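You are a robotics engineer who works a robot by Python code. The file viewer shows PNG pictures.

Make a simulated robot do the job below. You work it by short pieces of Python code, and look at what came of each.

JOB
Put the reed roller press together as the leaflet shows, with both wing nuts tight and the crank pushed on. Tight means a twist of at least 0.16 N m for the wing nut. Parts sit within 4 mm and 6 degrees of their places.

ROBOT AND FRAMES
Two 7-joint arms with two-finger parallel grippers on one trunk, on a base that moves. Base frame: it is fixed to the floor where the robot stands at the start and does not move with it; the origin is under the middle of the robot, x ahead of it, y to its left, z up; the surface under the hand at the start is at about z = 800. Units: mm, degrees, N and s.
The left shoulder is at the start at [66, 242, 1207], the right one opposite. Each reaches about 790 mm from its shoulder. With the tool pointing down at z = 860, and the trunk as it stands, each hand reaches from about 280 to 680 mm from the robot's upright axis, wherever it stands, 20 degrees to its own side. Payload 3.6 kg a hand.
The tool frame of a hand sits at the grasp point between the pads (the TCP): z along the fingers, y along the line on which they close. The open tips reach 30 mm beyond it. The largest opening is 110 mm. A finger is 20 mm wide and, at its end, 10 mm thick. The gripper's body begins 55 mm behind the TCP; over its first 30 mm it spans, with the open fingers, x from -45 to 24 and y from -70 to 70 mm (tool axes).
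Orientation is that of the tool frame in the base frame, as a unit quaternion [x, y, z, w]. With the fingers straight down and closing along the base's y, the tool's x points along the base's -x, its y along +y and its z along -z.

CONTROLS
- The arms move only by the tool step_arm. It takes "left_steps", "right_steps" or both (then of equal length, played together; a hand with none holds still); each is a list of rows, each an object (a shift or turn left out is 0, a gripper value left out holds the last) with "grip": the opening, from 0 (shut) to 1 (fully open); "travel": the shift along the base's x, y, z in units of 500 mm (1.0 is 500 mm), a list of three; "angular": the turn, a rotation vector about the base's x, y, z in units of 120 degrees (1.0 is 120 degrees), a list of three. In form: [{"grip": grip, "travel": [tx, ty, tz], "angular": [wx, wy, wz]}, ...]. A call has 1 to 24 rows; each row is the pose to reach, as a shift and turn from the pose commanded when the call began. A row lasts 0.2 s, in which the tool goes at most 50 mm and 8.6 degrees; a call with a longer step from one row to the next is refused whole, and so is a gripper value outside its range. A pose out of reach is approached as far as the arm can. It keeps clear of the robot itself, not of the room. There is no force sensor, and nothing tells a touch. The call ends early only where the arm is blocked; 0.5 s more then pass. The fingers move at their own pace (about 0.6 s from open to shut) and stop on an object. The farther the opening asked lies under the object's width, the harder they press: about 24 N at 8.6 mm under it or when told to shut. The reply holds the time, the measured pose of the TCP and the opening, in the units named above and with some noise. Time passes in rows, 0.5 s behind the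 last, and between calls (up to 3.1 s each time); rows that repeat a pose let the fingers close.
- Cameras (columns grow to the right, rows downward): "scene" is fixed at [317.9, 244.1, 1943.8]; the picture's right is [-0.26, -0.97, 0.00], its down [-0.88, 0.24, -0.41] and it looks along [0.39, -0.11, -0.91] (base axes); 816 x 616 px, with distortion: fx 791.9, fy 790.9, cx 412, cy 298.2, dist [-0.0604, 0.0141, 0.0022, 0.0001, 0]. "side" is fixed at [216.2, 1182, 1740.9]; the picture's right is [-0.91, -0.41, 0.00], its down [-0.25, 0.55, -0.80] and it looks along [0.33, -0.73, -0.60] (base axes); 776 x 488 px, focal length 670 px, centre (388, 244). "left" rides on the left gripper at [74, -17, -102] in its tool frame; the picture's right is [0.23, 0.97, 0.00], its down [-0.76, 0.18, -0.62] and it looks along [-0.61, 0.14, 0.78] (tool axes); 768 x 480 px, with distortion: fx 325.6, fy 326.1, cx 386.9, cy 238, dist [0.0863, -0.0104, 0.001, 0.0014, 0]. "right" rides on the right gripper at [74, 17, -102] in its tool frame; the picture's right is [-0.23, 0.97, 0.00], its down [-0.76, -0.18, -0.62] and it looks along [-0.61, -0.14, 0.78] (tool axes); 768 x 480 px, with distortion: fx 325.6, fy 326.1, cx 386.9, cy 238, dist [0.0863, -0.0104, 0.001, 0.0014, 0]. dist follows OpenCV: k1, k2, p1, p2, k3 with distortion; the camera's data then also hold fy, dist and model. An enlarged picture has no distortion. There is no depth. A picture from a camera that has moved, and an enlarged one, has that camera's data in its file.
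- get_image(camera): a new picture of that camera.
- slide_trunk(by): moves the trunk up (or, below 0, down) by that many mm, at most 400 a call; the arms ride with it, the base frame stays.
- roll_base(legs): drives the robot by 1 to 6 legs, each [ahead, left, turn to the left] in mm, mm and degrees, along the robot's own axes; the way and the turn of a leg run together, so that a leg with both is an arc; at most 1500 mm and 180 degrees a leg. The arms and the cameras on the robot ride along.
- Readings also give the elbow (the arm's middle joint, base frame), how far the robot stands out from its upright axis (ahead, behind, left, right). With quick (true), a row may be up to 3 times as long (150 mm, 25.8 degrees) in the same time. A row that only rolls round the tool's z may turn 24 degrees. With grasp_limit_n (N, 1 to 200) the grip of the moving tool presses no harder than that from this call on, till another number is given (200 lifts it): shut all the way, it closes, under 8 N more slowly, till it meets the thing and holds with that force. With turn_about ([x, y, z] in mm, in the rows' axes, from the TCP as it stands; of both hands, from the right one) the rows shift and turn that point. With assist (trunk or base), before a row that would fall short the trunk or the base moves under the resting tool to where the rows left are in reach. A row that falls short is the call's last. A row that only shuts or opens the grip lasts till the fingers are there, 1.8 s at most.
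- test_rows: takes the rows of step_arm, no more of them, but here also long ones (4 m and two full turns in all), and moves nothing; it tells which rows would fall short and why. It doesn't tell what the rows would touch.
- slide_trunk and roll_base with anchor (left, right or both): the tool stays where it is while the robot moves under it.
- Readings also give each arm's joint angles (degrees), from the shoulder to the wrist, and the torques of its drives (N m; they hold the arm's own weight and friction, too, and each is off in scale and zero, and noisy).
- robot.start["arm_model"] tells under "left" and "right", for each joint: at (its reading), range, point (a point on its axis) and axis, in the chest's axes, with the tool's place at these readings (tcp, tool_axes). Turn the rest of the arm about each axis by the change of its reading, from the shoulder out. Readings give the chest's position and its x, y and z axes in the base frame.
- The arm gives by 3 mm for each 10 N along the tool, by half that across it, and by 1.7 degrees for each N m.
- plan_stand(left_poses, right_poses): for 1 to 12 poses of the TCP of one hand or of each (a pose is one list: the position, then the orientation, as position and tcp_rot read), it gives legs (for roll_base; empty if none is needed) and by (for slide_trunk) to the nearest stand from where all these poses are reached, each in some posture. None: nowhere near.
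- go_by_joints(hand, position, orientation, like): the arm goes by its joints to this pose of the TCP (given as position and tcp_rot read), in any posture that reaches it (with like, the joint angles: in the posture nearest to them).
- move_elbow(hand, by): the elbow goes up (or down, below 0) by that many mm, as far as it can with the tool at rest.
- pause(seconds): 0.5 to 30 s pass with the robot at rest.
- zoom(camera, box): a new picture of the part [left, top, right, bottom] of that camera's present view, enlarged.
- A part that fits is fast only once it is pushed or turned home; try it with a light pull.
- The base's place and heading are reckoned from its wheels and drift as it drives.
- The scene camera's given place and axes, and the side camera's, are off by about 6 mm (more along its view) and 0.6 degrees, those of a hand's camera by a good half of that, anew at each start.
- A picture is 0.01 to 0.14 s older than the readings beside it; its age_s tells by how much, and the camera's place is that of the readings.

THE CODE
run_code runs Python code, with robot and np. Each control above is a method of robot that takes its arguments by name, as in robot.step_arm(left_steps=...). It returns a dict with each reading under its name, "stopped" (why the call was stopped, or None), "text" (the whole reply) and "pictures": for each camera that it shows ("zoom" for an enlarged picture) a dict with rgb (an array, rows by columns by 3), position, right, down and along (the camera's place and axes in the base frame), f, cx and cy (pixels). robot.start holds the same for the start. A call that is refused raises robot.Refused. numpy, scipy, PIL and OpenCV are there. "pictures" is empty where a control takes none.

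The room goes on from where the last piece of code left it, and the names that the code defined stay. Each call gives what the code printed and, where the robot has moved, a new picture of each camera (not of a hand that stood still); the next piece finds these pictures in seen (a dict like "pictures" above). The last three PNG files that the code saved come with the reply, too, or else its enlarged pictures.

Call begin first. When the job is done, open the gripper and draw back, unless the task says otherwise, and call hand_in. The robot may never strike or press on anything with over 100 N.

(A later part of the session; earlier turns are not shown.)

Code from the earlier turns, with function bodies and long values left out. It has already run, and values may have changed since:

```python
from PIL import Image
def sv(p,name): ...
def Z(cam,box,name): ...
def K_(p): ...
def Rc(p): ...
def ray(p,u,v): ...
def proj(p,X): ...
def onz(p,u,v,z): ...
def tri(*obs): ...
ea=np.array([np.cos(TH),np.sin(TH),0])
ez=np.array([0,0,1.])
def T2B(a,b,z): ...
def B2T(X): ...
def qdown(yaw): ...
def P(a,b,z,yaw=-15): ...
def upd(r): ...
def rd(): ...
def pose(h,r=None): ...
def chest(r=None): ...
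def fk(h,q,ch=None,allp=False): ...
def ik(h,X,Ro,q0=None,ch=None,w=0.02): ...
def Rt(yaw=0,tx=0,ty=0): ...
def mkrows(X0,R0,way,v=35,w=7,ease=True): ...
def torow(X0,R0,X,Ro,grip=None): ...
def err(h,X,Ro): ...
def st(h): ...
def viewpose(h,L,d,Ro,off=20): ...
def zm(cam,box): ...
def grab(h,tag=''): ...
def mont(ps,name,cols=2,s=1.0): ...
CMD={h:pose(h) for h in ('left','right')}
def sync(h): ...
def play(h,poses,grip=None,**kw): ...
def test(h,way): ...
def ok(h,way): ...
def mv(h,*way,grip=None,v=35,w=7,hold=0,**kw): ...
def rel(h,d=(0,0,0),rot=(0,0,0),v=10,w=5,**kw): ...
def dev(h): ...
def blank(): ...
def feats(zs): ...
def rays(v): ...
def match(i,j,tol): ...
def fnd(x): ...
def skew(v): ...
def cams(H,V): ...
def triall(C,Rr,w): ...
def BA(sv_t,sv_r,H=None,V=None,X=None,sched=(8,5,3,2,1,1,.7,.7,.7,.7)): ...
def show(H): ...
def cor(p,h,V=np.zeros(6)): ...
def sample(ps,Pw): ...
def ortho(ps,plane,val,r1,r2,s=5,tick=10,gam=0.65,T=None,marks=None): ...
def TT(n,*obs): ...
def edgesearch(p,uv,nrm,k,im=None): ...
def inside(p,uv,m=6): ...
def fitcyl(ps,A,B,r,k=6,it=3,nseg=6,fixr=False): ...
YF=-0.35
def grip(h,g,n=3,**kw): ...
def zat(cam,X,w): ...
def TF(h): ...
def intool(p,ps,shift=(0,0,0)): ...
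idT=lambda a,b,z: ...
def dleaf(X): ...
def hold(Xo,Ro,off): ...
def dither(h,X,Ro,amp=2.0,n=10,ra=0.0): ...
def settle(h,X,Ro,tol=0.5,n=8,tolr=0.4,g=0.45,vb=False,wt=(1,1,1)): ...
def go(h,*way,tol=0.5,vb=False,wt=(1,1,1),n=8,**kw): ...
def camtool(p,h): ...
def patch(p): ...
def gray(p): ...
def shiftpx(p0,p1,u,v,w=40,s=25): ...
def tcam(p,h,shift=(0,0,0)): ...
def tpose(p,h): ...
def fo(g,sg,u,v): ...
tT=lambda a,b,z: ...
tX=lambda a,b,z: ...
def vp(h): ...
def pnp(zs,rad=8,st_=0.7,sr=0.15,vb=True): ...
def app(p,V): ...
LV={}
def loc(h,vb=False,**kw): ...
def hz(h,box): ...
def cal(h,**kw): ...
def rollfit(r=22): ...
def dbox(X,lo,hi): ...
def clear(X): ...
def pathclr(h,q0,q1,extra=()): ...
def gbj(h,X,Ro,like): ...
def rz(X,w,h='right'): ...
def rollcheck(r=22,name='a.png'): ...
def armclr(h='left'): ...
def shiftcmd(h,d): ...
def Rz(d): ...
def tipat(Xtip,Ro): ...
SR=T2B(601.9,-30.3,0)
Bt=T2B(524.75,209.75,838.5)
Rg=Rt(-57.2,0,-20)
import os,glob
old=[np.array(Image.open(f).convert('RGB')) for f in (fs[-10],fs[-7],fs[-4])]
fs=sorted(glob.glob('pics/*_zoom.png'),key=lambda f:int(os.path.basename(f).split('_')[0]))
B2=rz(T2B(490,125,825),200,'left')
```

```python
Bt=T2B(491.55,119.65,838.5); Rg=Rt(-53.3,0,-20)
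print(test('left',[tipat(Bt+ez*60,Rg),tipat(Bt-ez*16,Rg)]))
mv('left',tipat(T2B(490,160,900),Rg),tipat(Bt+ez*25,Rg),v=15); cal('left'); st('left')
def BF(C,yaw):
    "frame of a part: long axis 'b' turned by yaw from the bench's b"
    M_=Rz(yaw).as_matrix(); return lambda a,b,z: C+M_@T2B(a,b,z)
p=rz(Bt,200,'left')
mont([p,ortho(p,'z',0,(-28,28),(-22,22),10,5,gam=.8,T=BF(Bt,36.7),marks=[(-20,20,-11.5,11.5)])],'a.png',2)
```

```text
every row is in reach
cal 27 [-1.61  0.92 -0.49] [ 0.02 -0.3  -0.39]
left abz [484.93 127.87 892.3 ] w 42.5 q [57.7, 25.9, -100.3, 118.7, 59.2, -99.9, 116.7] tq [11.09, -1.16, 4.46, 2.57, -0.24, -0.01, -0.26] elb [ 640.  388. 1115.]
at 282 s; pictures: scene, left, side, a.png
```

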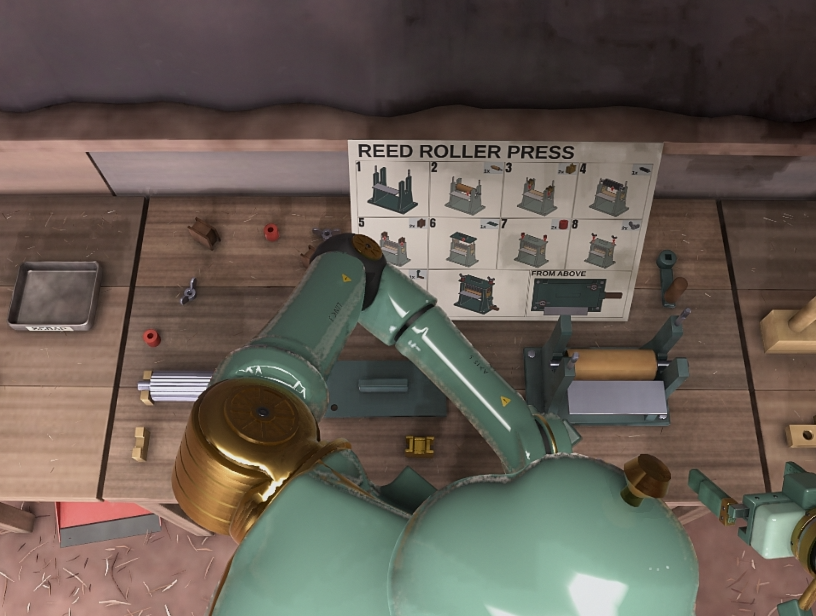

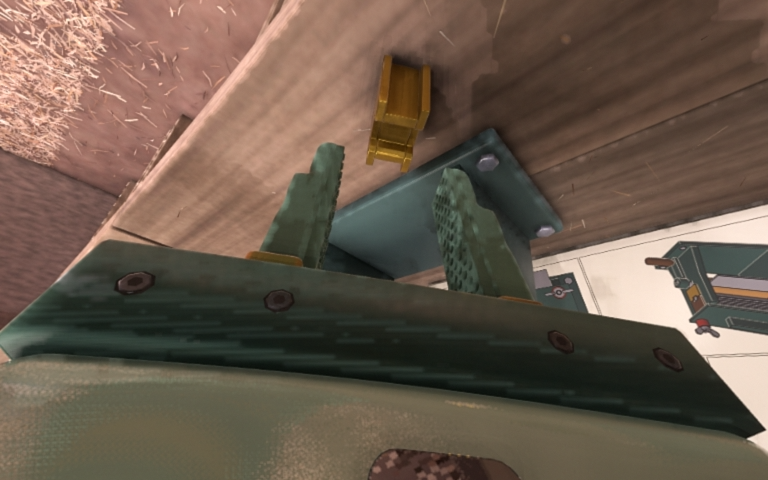

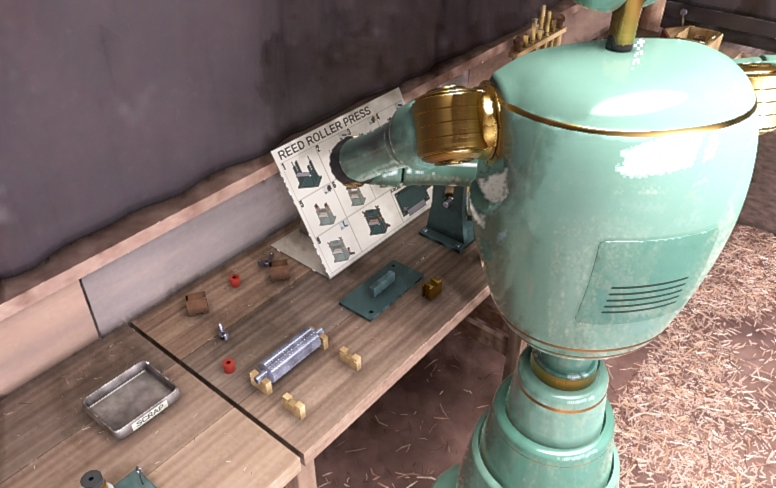

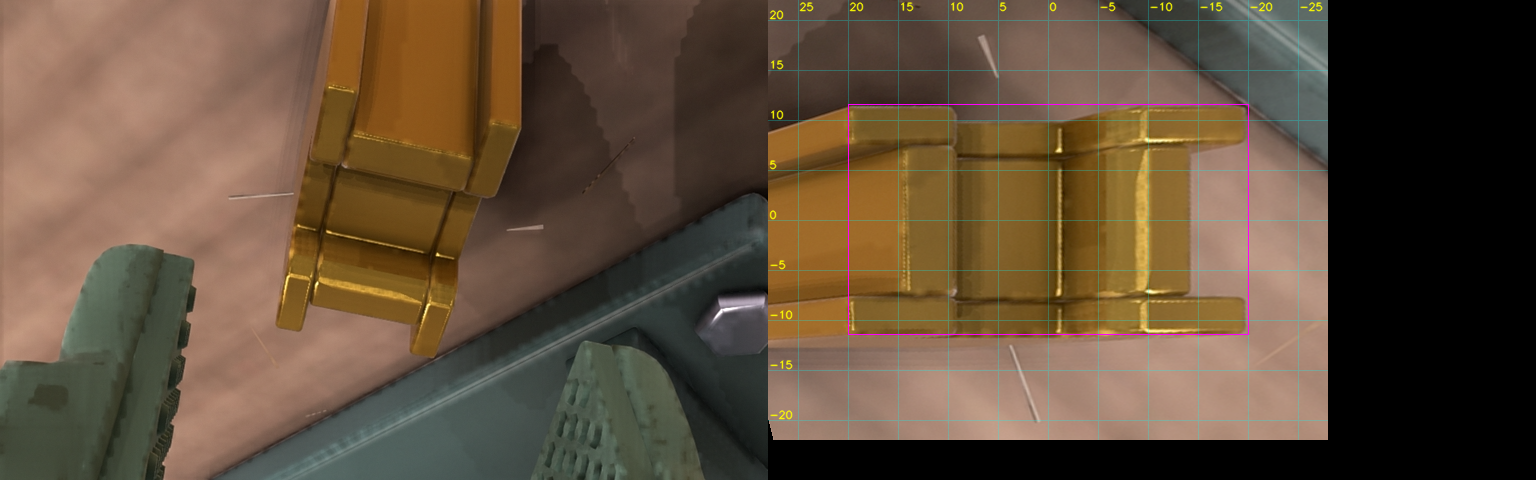

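```python
mv('left',tipat(Bt-ez*16,Rg),v=8); p0=zm('left',[280,80,500,218])
grip('left',0,4); st('left'); p1=zm('left',[280,80,500,218])
if 18<rd()['left_gripper_width']<26: rel('left',(0,0,8),v=3); rel('left',(-5,5,50),v=15)
def blockview(ty,depth=16,H=38.5,name='a.png',extra=[]):
    "the held block in the tool frame, upright with its long axis in the tool's xz plane"
    Ro=Rt(-90,0,ty); Mi=Ro.inv().as_matrix(); T=lambda a,b,z: np.array([0,0,30.])+Mi@(T2B(a,b,z+depth))
    p=tcam(zm('left',[280,80,500,218]),'left')
    mont([p,ortho(p,'z',0,(-28,28),(-18,18),10,5,gam=.8,T=T,marks=[(-20,20,-11.5,11.5)]),ortho(p,'b',20,(-18,18),(-H-5,5),10,5,gam=.8,T=T,marks=[(-11.5,11.5,-H,0),(-7.6,7.6,-H,0)])]+extra,name,2)
blockview(-20,extra=[p0])
```

```text
OFF [ 2.86 -1.7  -0.09] [-0.04  0.12  0.12]
left abz [487.82 125.95 851.1 ] w 22.8 q [54.1, 25.1, -101.4, 111.7, 52.7, -92.4, 112.5] tq [11.01, -0.33, 3.69, 2.47, -0.16, -0.17, -0.21] elb [ 627.  395. 1102.]
OFF [ 3.25 -2.24  0.41] [0.11 0.19 0.13]
at 288 s; pictures: scene, left, side, a.png
```

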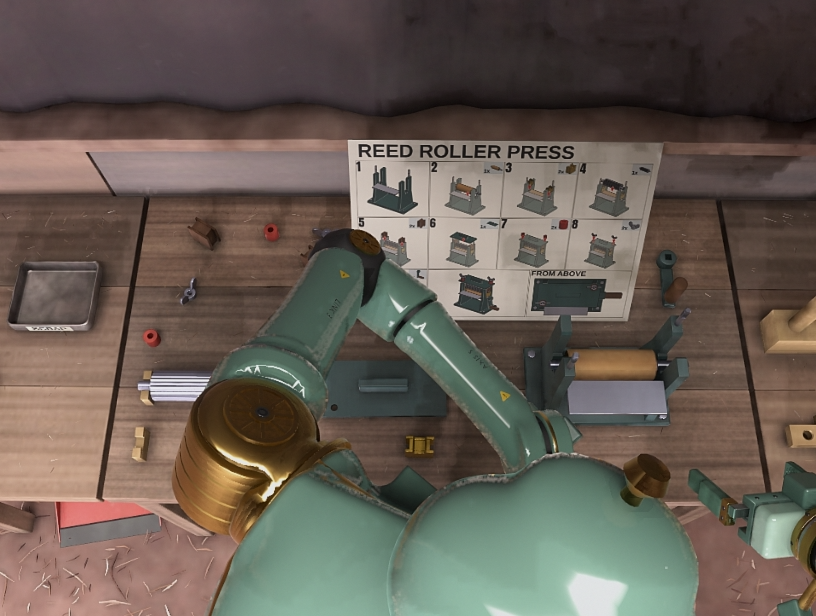

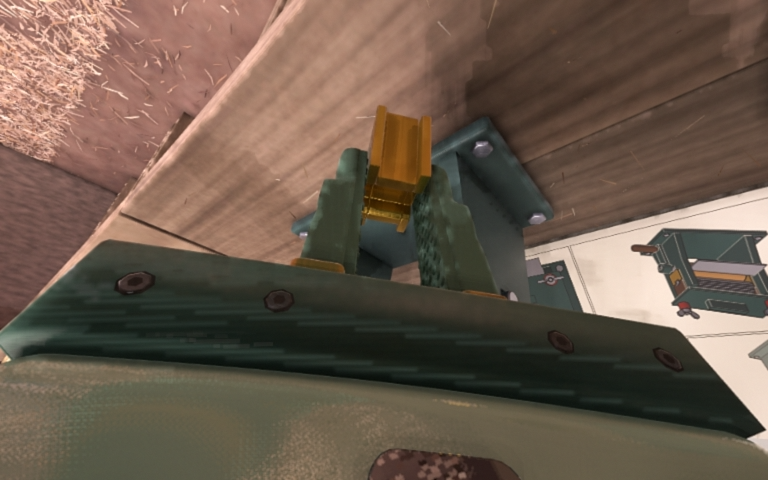

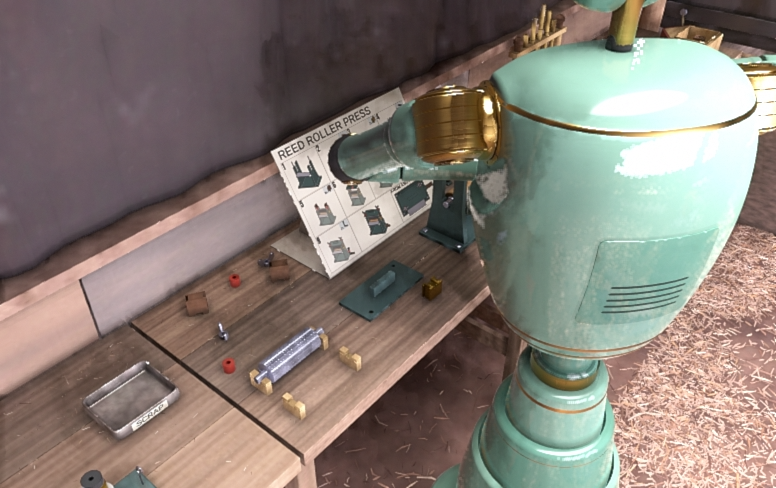

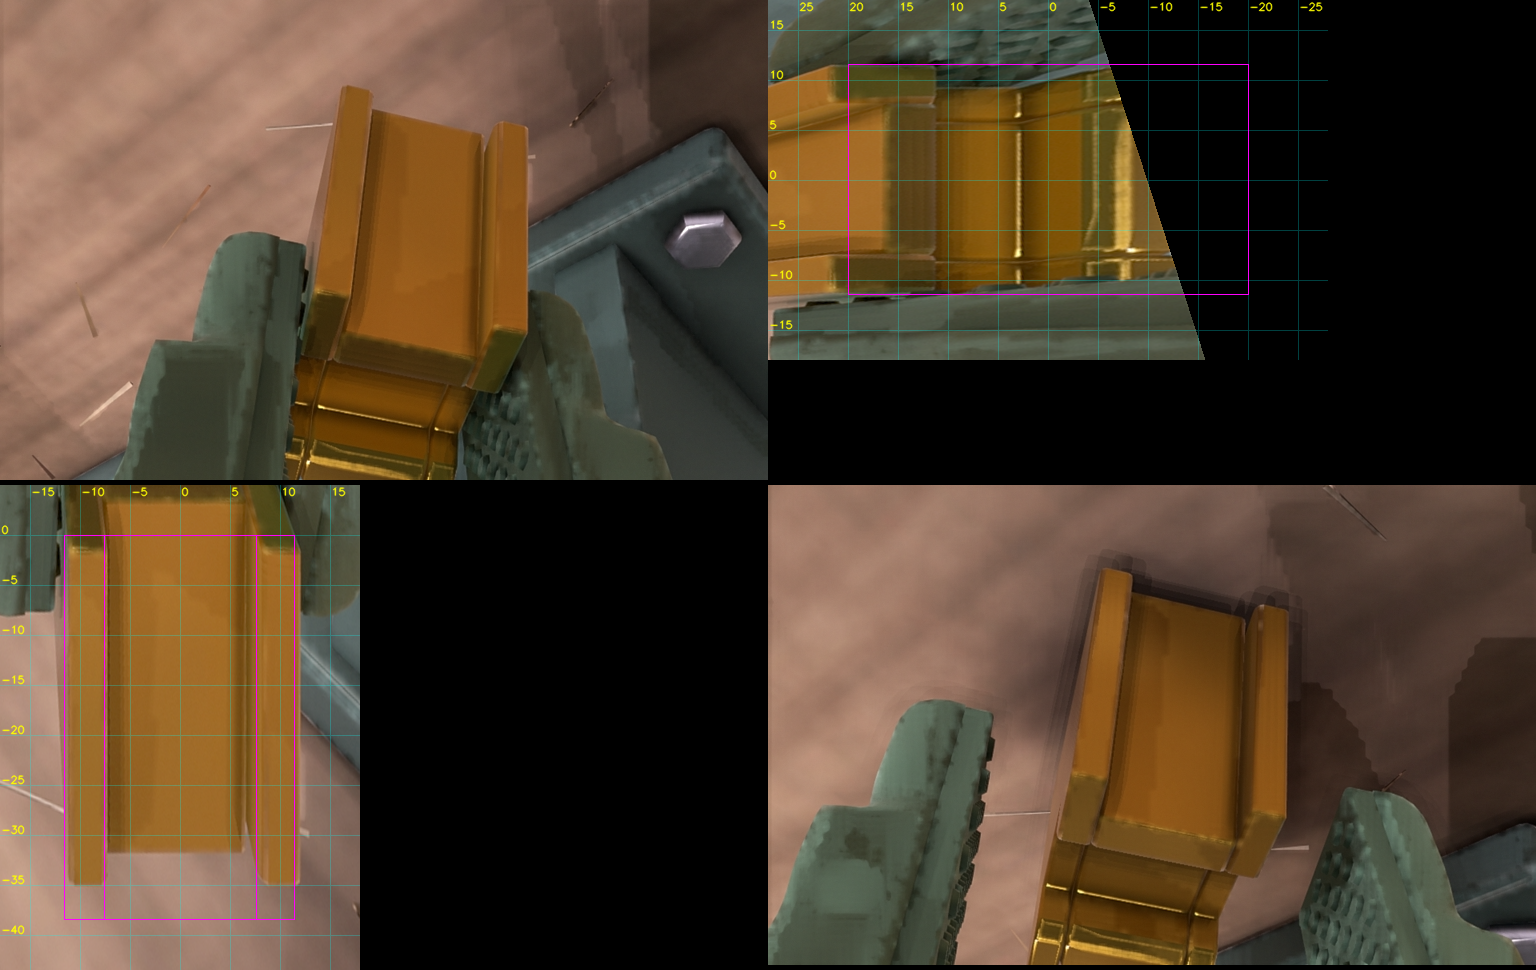

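```python
def blockpose(Bt,ty,off=(0,0),depth=16,yaw=YF):
    "tool pose that puts the held block's top centre at Bt; off: block's offset toward the camera, and along tool y"
    Ro=Rt(yaw,0,ty); xh=Rt(yaw).apply([1,0,0]); yh=Rt(yaw).apply([0,1,0])
    return tipat(Bt-ez*depth-xh*off[0]-yh*off[1],Ro)
OB=(1.7,0.15)
X,Ro=CMD['left']
mv('left',(T2B(490,170,1000),Ro),(T2B(560,150,1115),Rt(-30,0,-20)),blockpose(SR+ez*1105,-20,OB),v=25); st('left')
mv('left',blockpose(SR+ez*1030,-20,OB),v=10); cal('left'); cal('right')
mv('left',blockpose(SR+ez*1023,-20,OB),v=4); X,Ro=loc('left',vb=True); print('err',B2T(X-CMD['left'][0]),B2T(np.degrees((Ro*CMD['left'][1].inv()).as_rotvec())))
def slotview(S_,zb,name='a.png'):
    l=rz(S_+ez*zb-ea*15,160,'left'); r_=rz(S_+ez*zb,128); s_=zat('scene',S_+ez*zb,136); a_,b_,_=B2T(S_)
    mk=[(b_-7,b_+7,zb-25,980),(b_-11.5,b_+11.5,zb,zb+38.5)]
    mont([l,r_,ortho(l,'a',a_-20,(b_-20,b_+20),(zb-25,zb+25),9,5,gam=.8,marks=mk),ortho(r_,'a',a_-20,(b_-20,b_+20),(zb-25,zb+25),9,5,gam=.8,marks=mk)],name,2); return l,r_,s_
slotview(SR,984.5);
```

```text
OFF [ 1.49 -2.68  0.71] [-0.    0.12  0.06]
left abz [ 594.83  -33.07 1117.9 ] w 22.8 q [95.4, 2.7, -90.9, 77.5, 114.4, -120.3, 153.9] tq [18.37, 0.46, 6.34, -0.92, -0.33, -0.22, -0.25] elb [ 621.  242. 1298.]
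cal 154 [ 1.3  -1.04 -0.33] [-0.06  0.16 -0.16]
cal 233 [-1.32  2.39  0.5 ] [-0.25  0.04 -0.02]
loc left 133 [-0.82  0.63  0.5 ] [ 0.   -0.01  0.11]
err [-0.   -0.11 -0.51] [-0.02 -0.36  0.36]
at 297 s; pictures: scene, left, side, a.png
```

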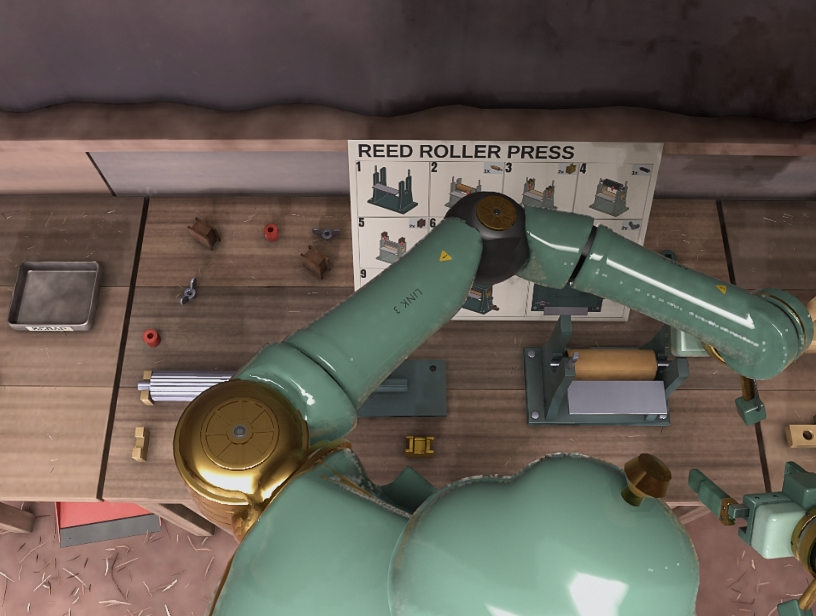

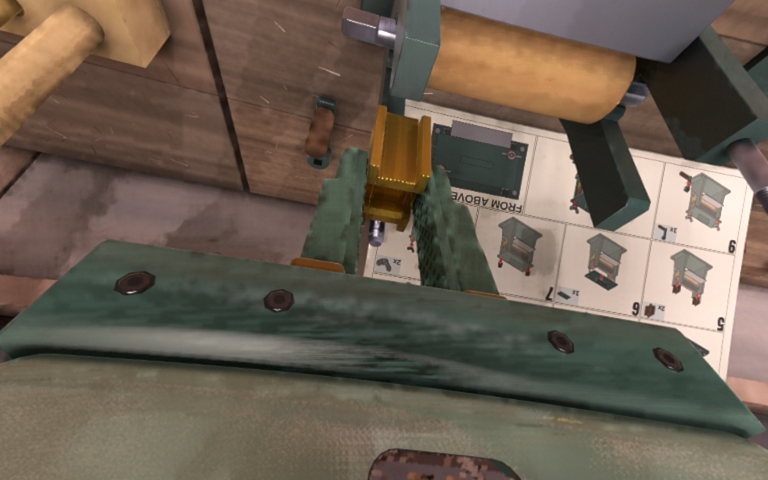

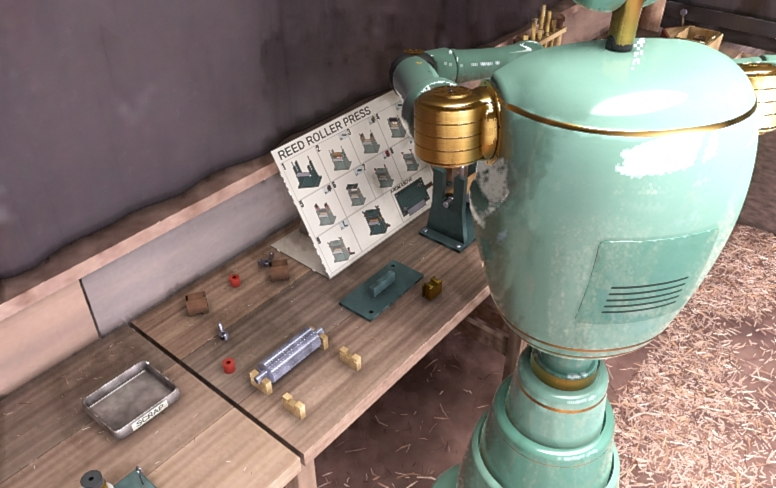

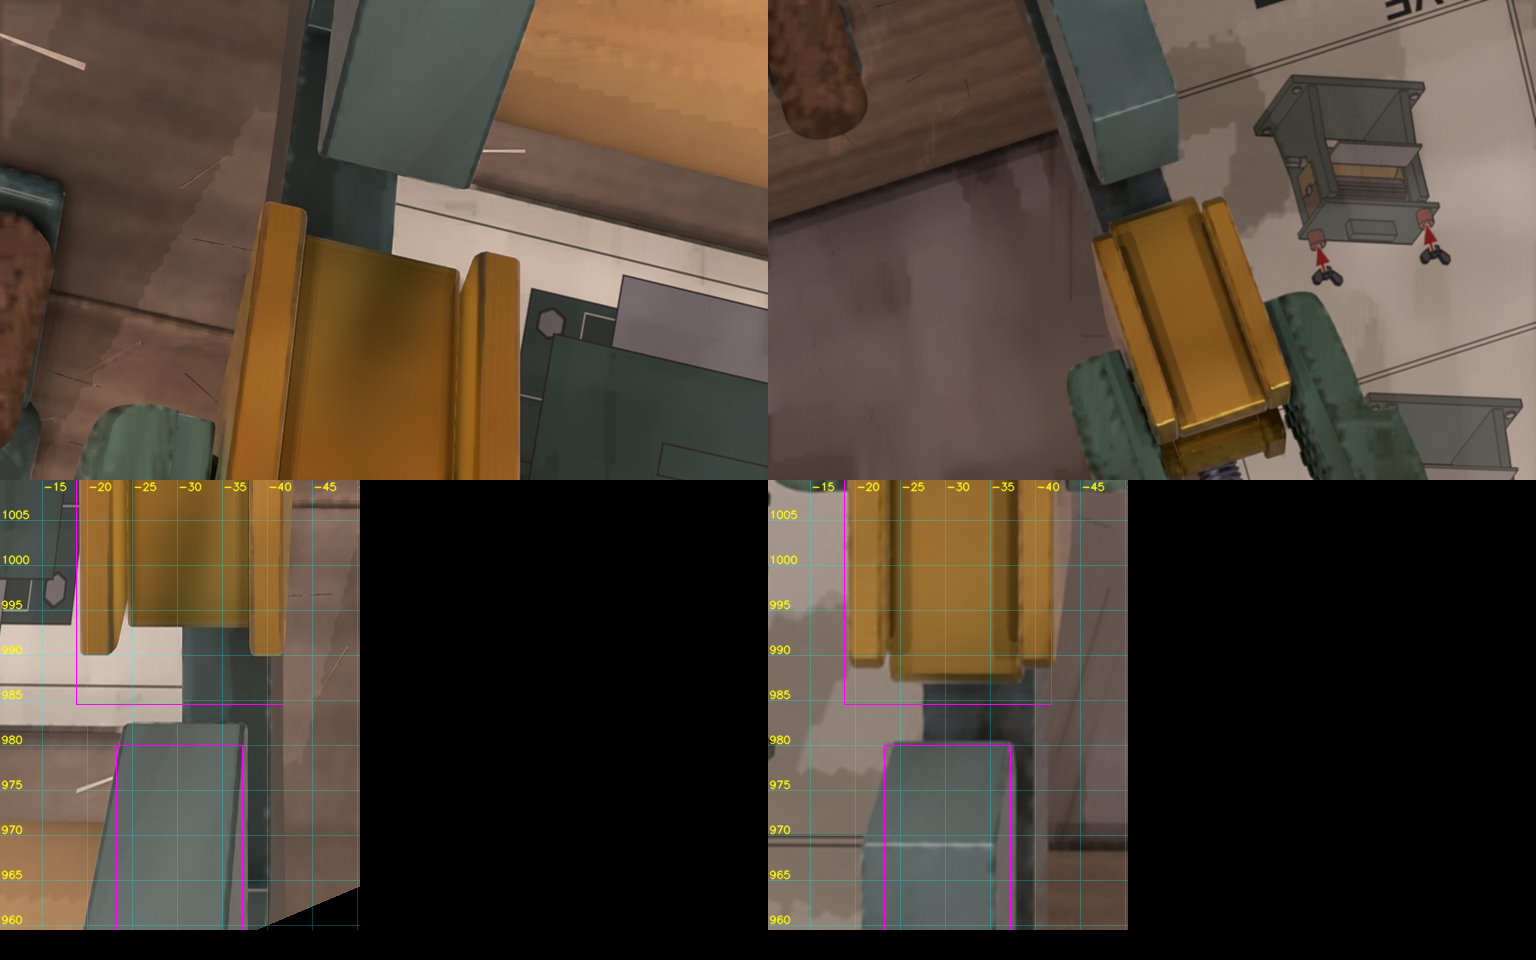

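```python
shiftcmd('left',(0.6,-0.25,-0.3))
def vdev(h):
    X,Ro=vp(h); return B2T(X-CMD[h][0])
def descend(fn,zs,lim=2.2,v=2.5,h='left'):
    for z in zs:
        mv(h,fn(z),v=v,hold=1); d=vdev(h); d2=dev(h)[0]; print(z,d,d2,rd()[h+'_joint torques'])
        if (d[2]+d2[2])/2>lim: print('HELD UP'); return False
    return True
okk=descend(lambda z: blockpose(SR+ez*z,-20,OB),[1018,1014,1010,1005,995])
loc('left'); slotview(SR,965);
```

```text
1018 [-0.51 -0.17  0.17] [-0.49 -0.31  0.91] [18.98, -1.55, 6.06, -0.16, -0.23, -0.32, -0.23]
1014 [-0.28  0.4  -0.43] [-0.14 -0.84  0.71] [18.45, -2.07, 6.18, -0.6, -0.34, -0.2, -0.28]
1010 [-0.33  0.6  -0.36] [-0.14 -0.84  0.51] [18.72, -1.41, 5.85, -0.27, -0.27, -0.3, -0.2]
1005 [0.02 0.57 0.69] [ 0.39 -0.49  0.81] [18.53, -1.15, 5.83, -0.26, -0.3, -0.31, -0.21]
995 [-0.51  0.17  0.46] [-0.19 -1.06  0.61] [18.72, -1.95, 5.86, -0.24, -0.34, -0.32, -0.21]
at 303 s; pictures: scene, left, side, a.png
```

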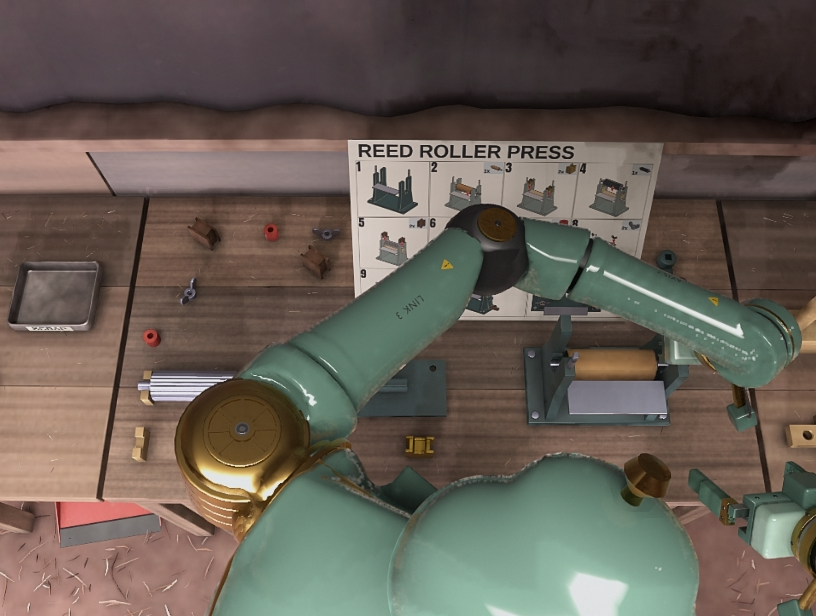

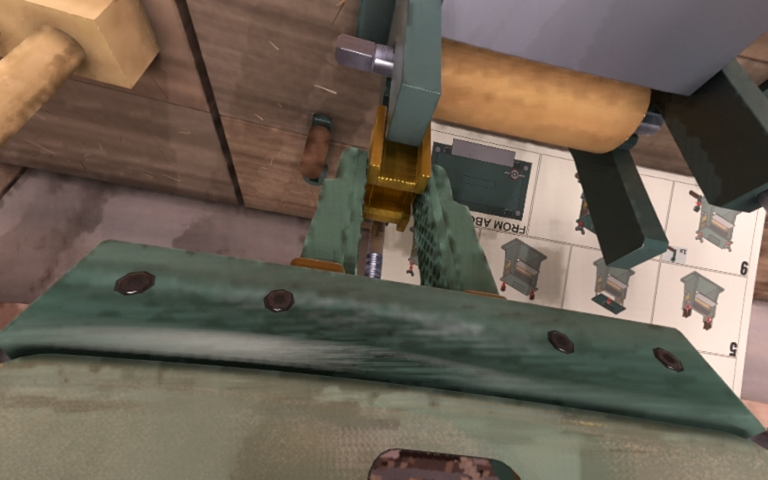

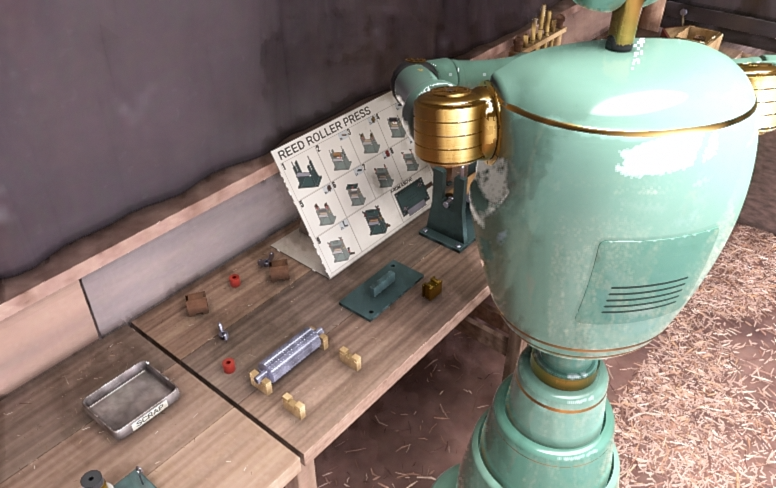

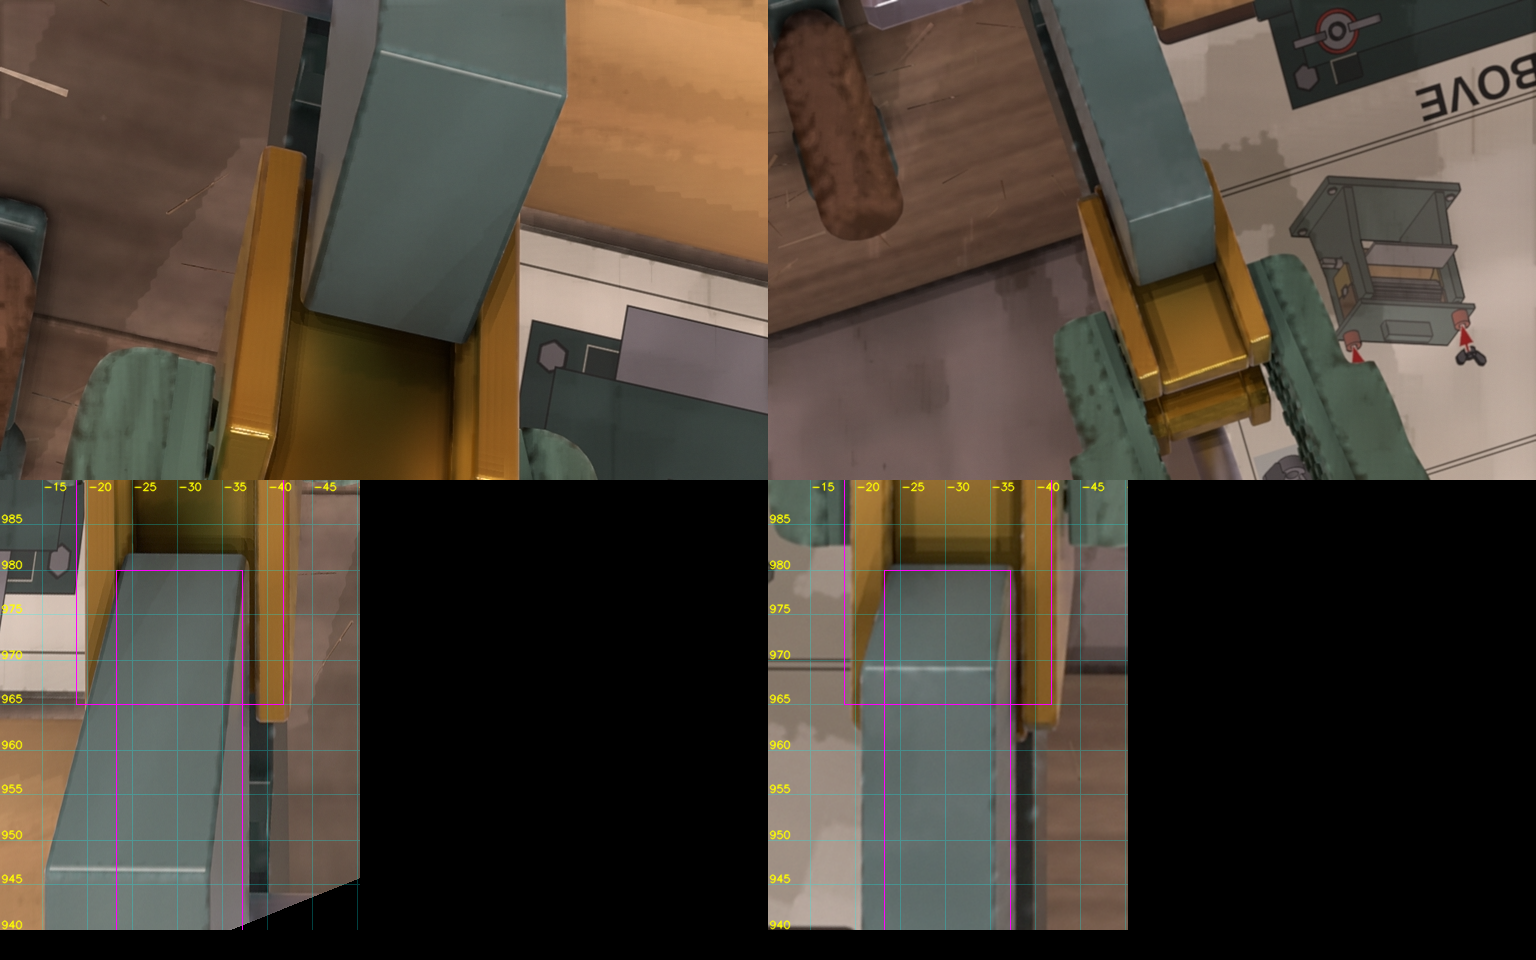

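```python
shiftcmd('left',(0,-0.5,0))
okk=descend(lambda z: blockpose(SR+ez*z,-20,OB),[980,965,953,948,945.5,943.5],v=4)
X,Ro=loc('left',vb=True); print('tip',B2T(X+Ro.apply([0,0,30])))
mont([rz(SR+ez*960,256),rz(SR+ez*940,256,'left')],'a.png',2)
```

```text
980 [-1.59  0.19  0.2 ] [-0.98 -0.03  1.31] [18.54, -1.6, 5.67, -0.04, -0.14, -0.39, -0.19]
965 [-0.41  0.95  1.25] [-0.07  0.43  0.81] [18.37, -1.27, 5.21, -0.04, 0.0, -0.52, -0.14]
953 [0.12 0.12 0.33] [-0.9  -0.32  0.71] [17.77, -1.86, 5.04, -0.14, 0.01, -0.49, -0.13]
948 [-0.27 -0.35  0.01] [-0.45 -1.23 -0.39] [18.05, -2.86, 5.53, 0.56, -0.18, -0.2, -0.25]
945.5 [-0.92  0.41  0.91] [0.04 1.18 1.81] [17.1, -2.58, 4.76, -0.19, -0.08, -0.24, -0.19]
OFF [-0.12  1.03  3.81] [-0.08 -0.45  0.28]
943.5 [-0.67  1.31  2.83] [-0.12  1.03  3.81] [14.7, -2.84, 3.79, 0.56, 0.46, 0.31, -0.14]
HELD UP
loc left 56 [-0.49  0.2  -0.19] [ 0.   -0.11  0.06]
tip [603.25 -29.81 930.73]
at 309 s; pictures: scene, left, side, a.png
```

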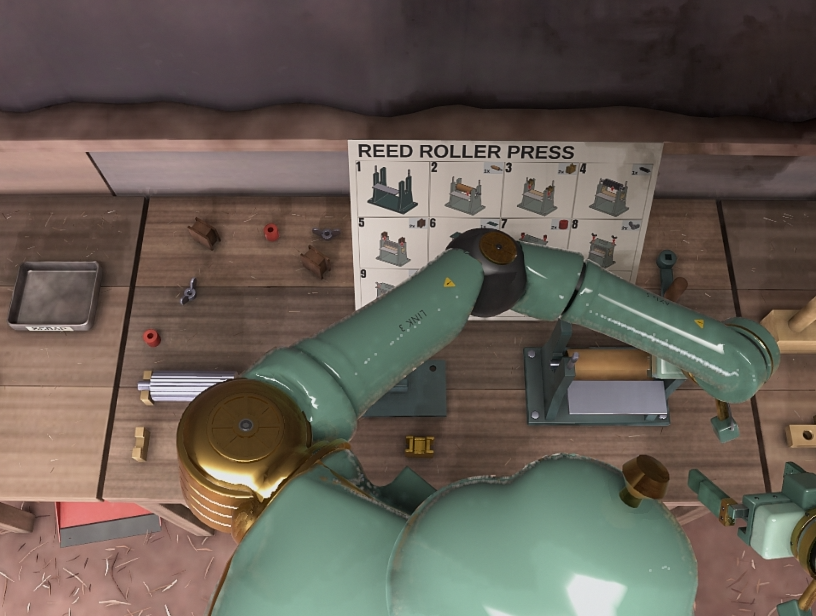

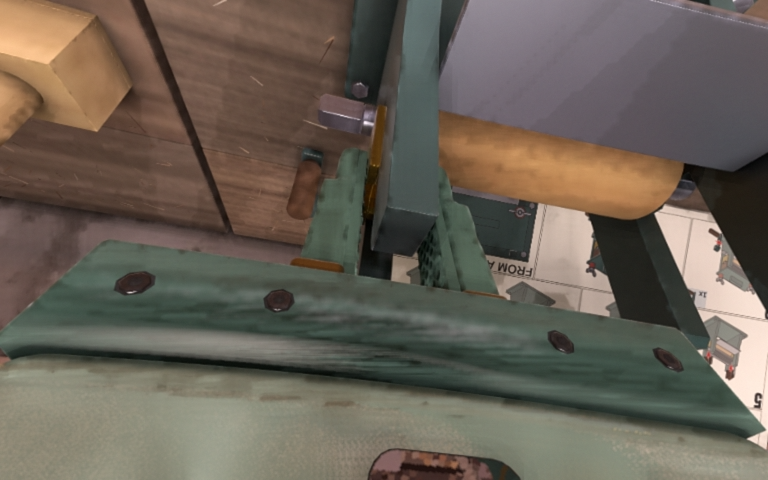

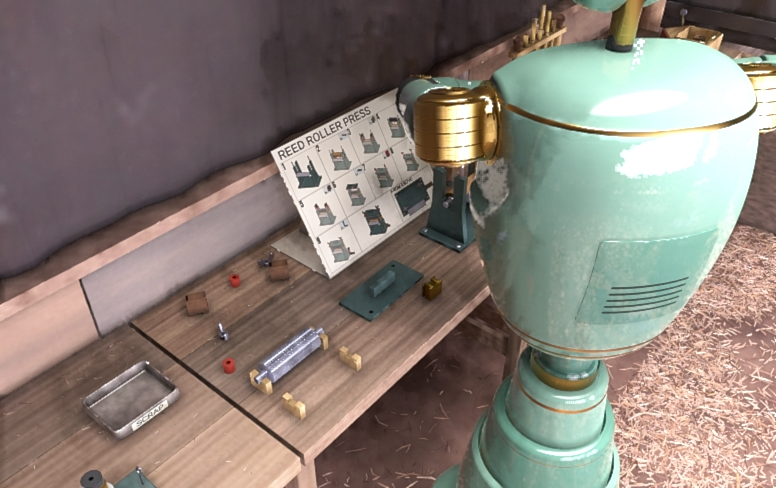

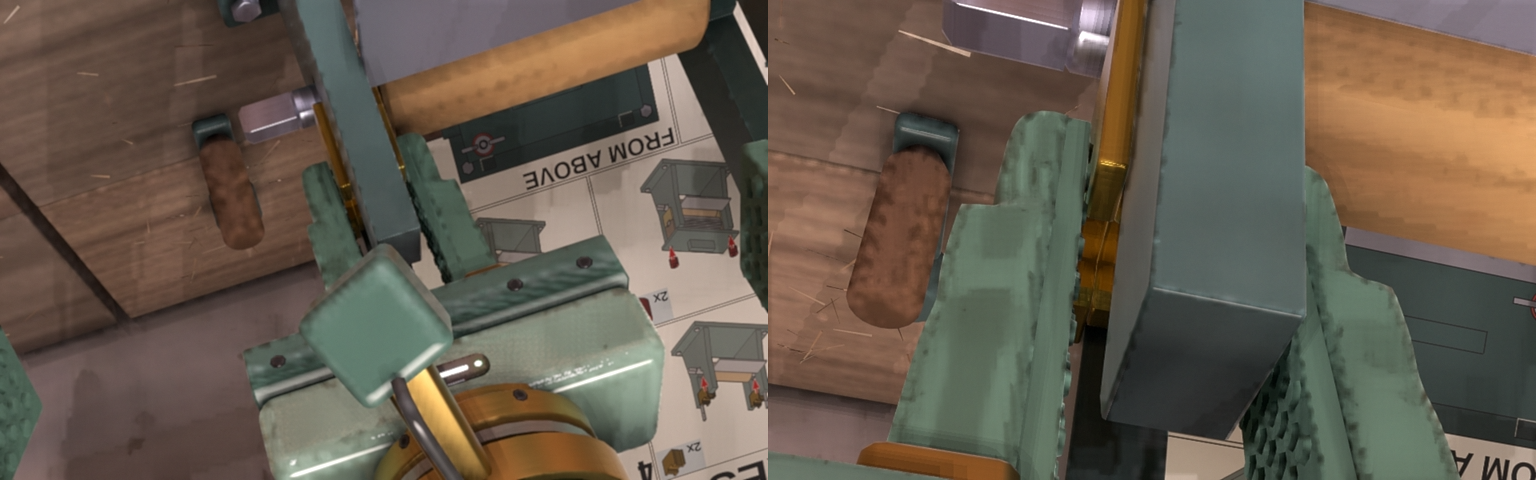

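```python
mv('left',blockpose(SR+ez*946.5,-20,OB),v=3); grip('left',32,3)
mv('left',blockpose(SR+ez*1090,-20,OB),v=15)
chk=zat('scene',SR+ez*950,136)
Bt=T2B(507.0,305.5,838.5); Rg=Rt(-92.6,0,12)
way=[(T2B(590,170,1100),Rt(-45,0,0)),(T2B(545,270,960),Rt(-90,0,8)),tipat(Bt+ez*25,Rg)]
print(test('left',way+[tipat(Bt-ez*16,Rg)]))
grip('left',42,1); mv('left',*way,v=25); cal('left'); st('left')
p=rz(Bt,200,'left')
mont([zat('scene',SR+ez*950,136),ortho(p,'z',0,(-28,28),(-22,22),10,5,gam=.8,T=BF(Bt,-2.6),marks=[(-20,20,-11.5,11.5)])],'a.png',2)
```

```text
every row is in reach
cal 15 [-0.99 -0.02 -0.1 ] [-0.12  0.02  0.33]
left abz [506.8  298.54 894.2 ] w 41.7 q [44.5, 46.4, -85.6, 129.2, 90.6, -119.8, 70.9] tq [8.38, 3.08, 3.04, 2.76, 0.14, 0.02, -0.27] elb [ 638.  512. 1116.]
at 320 s; pictures: scene, left, side, a.png
```

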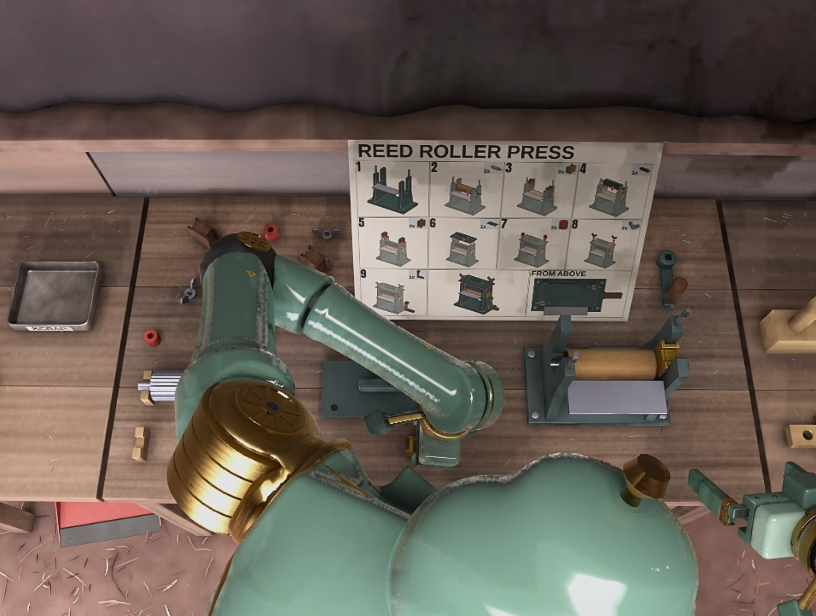

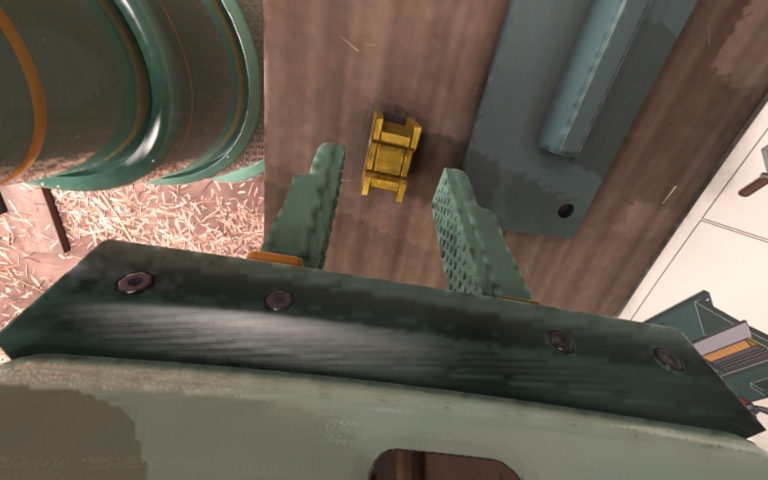

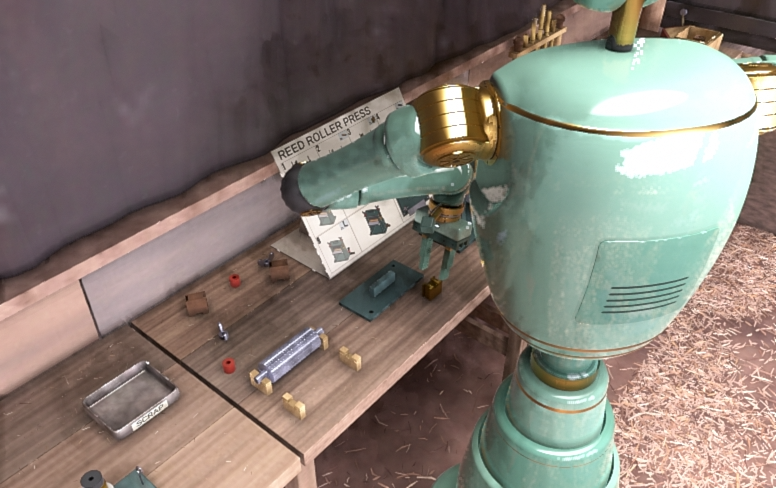

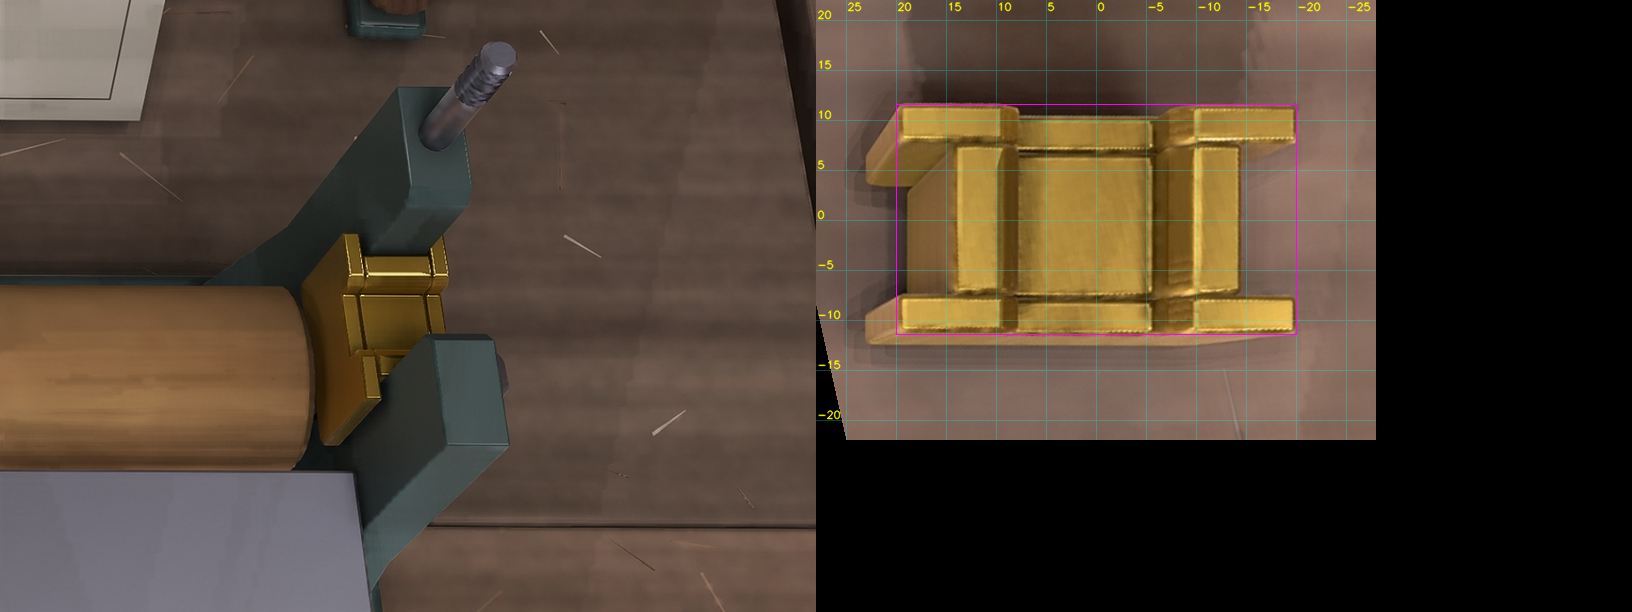

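```python
mv('left',tipat(Bt-ez*16,Rg),v=8); print(vdev('left')); p0=zm('left',[280,80,500,218])
grip('left',0,4); st('left')
if 18<rd()['left_gripper_width']<26: rel('left',(0,0,8),v=3); rel('left',(10,-10,50),v=15)
def blockview(ty,depth=16,H=38.5,name='a.png',extra=[],L=20,W=11.5):
    Ro=Rt(-90,0,ty); Mi=Ro.inv().as_matrix(); T=lambda a,b,z: np.array([0,0,30.])+Mi@(T2B(a,b,z+depth))
    p=tcam(zm('left',[270,90,520,246]),'left')
    mont([p,ortho(p,'z',0,(-28,28),(-18,18),10,5,gam=.8,T=T,marks=[(-L,L,-W,W)]),ortho(p,'b',L,(-18,18),(-H-5,5),10,5,gam=.8,T=T,marks=[(-W,W,-H,0),(-7.6,7.6,-H,0)])]+extra,name,3,.8)
blockview(12)
```

```text
[0.66 1.31 0.73]
left abz [508.26 298.11 852.  ] w 22.8 q [39.9, 44.9, -85.6, 122.4, 82.3, -113.6, 63.5] tq [8.54, 3.23, 3.21, 2.71, 0.04, -0.07, -0.26] elb [ 626.  517. 1099.]
at 326 s; pictures: scene, left, side, a.png
```

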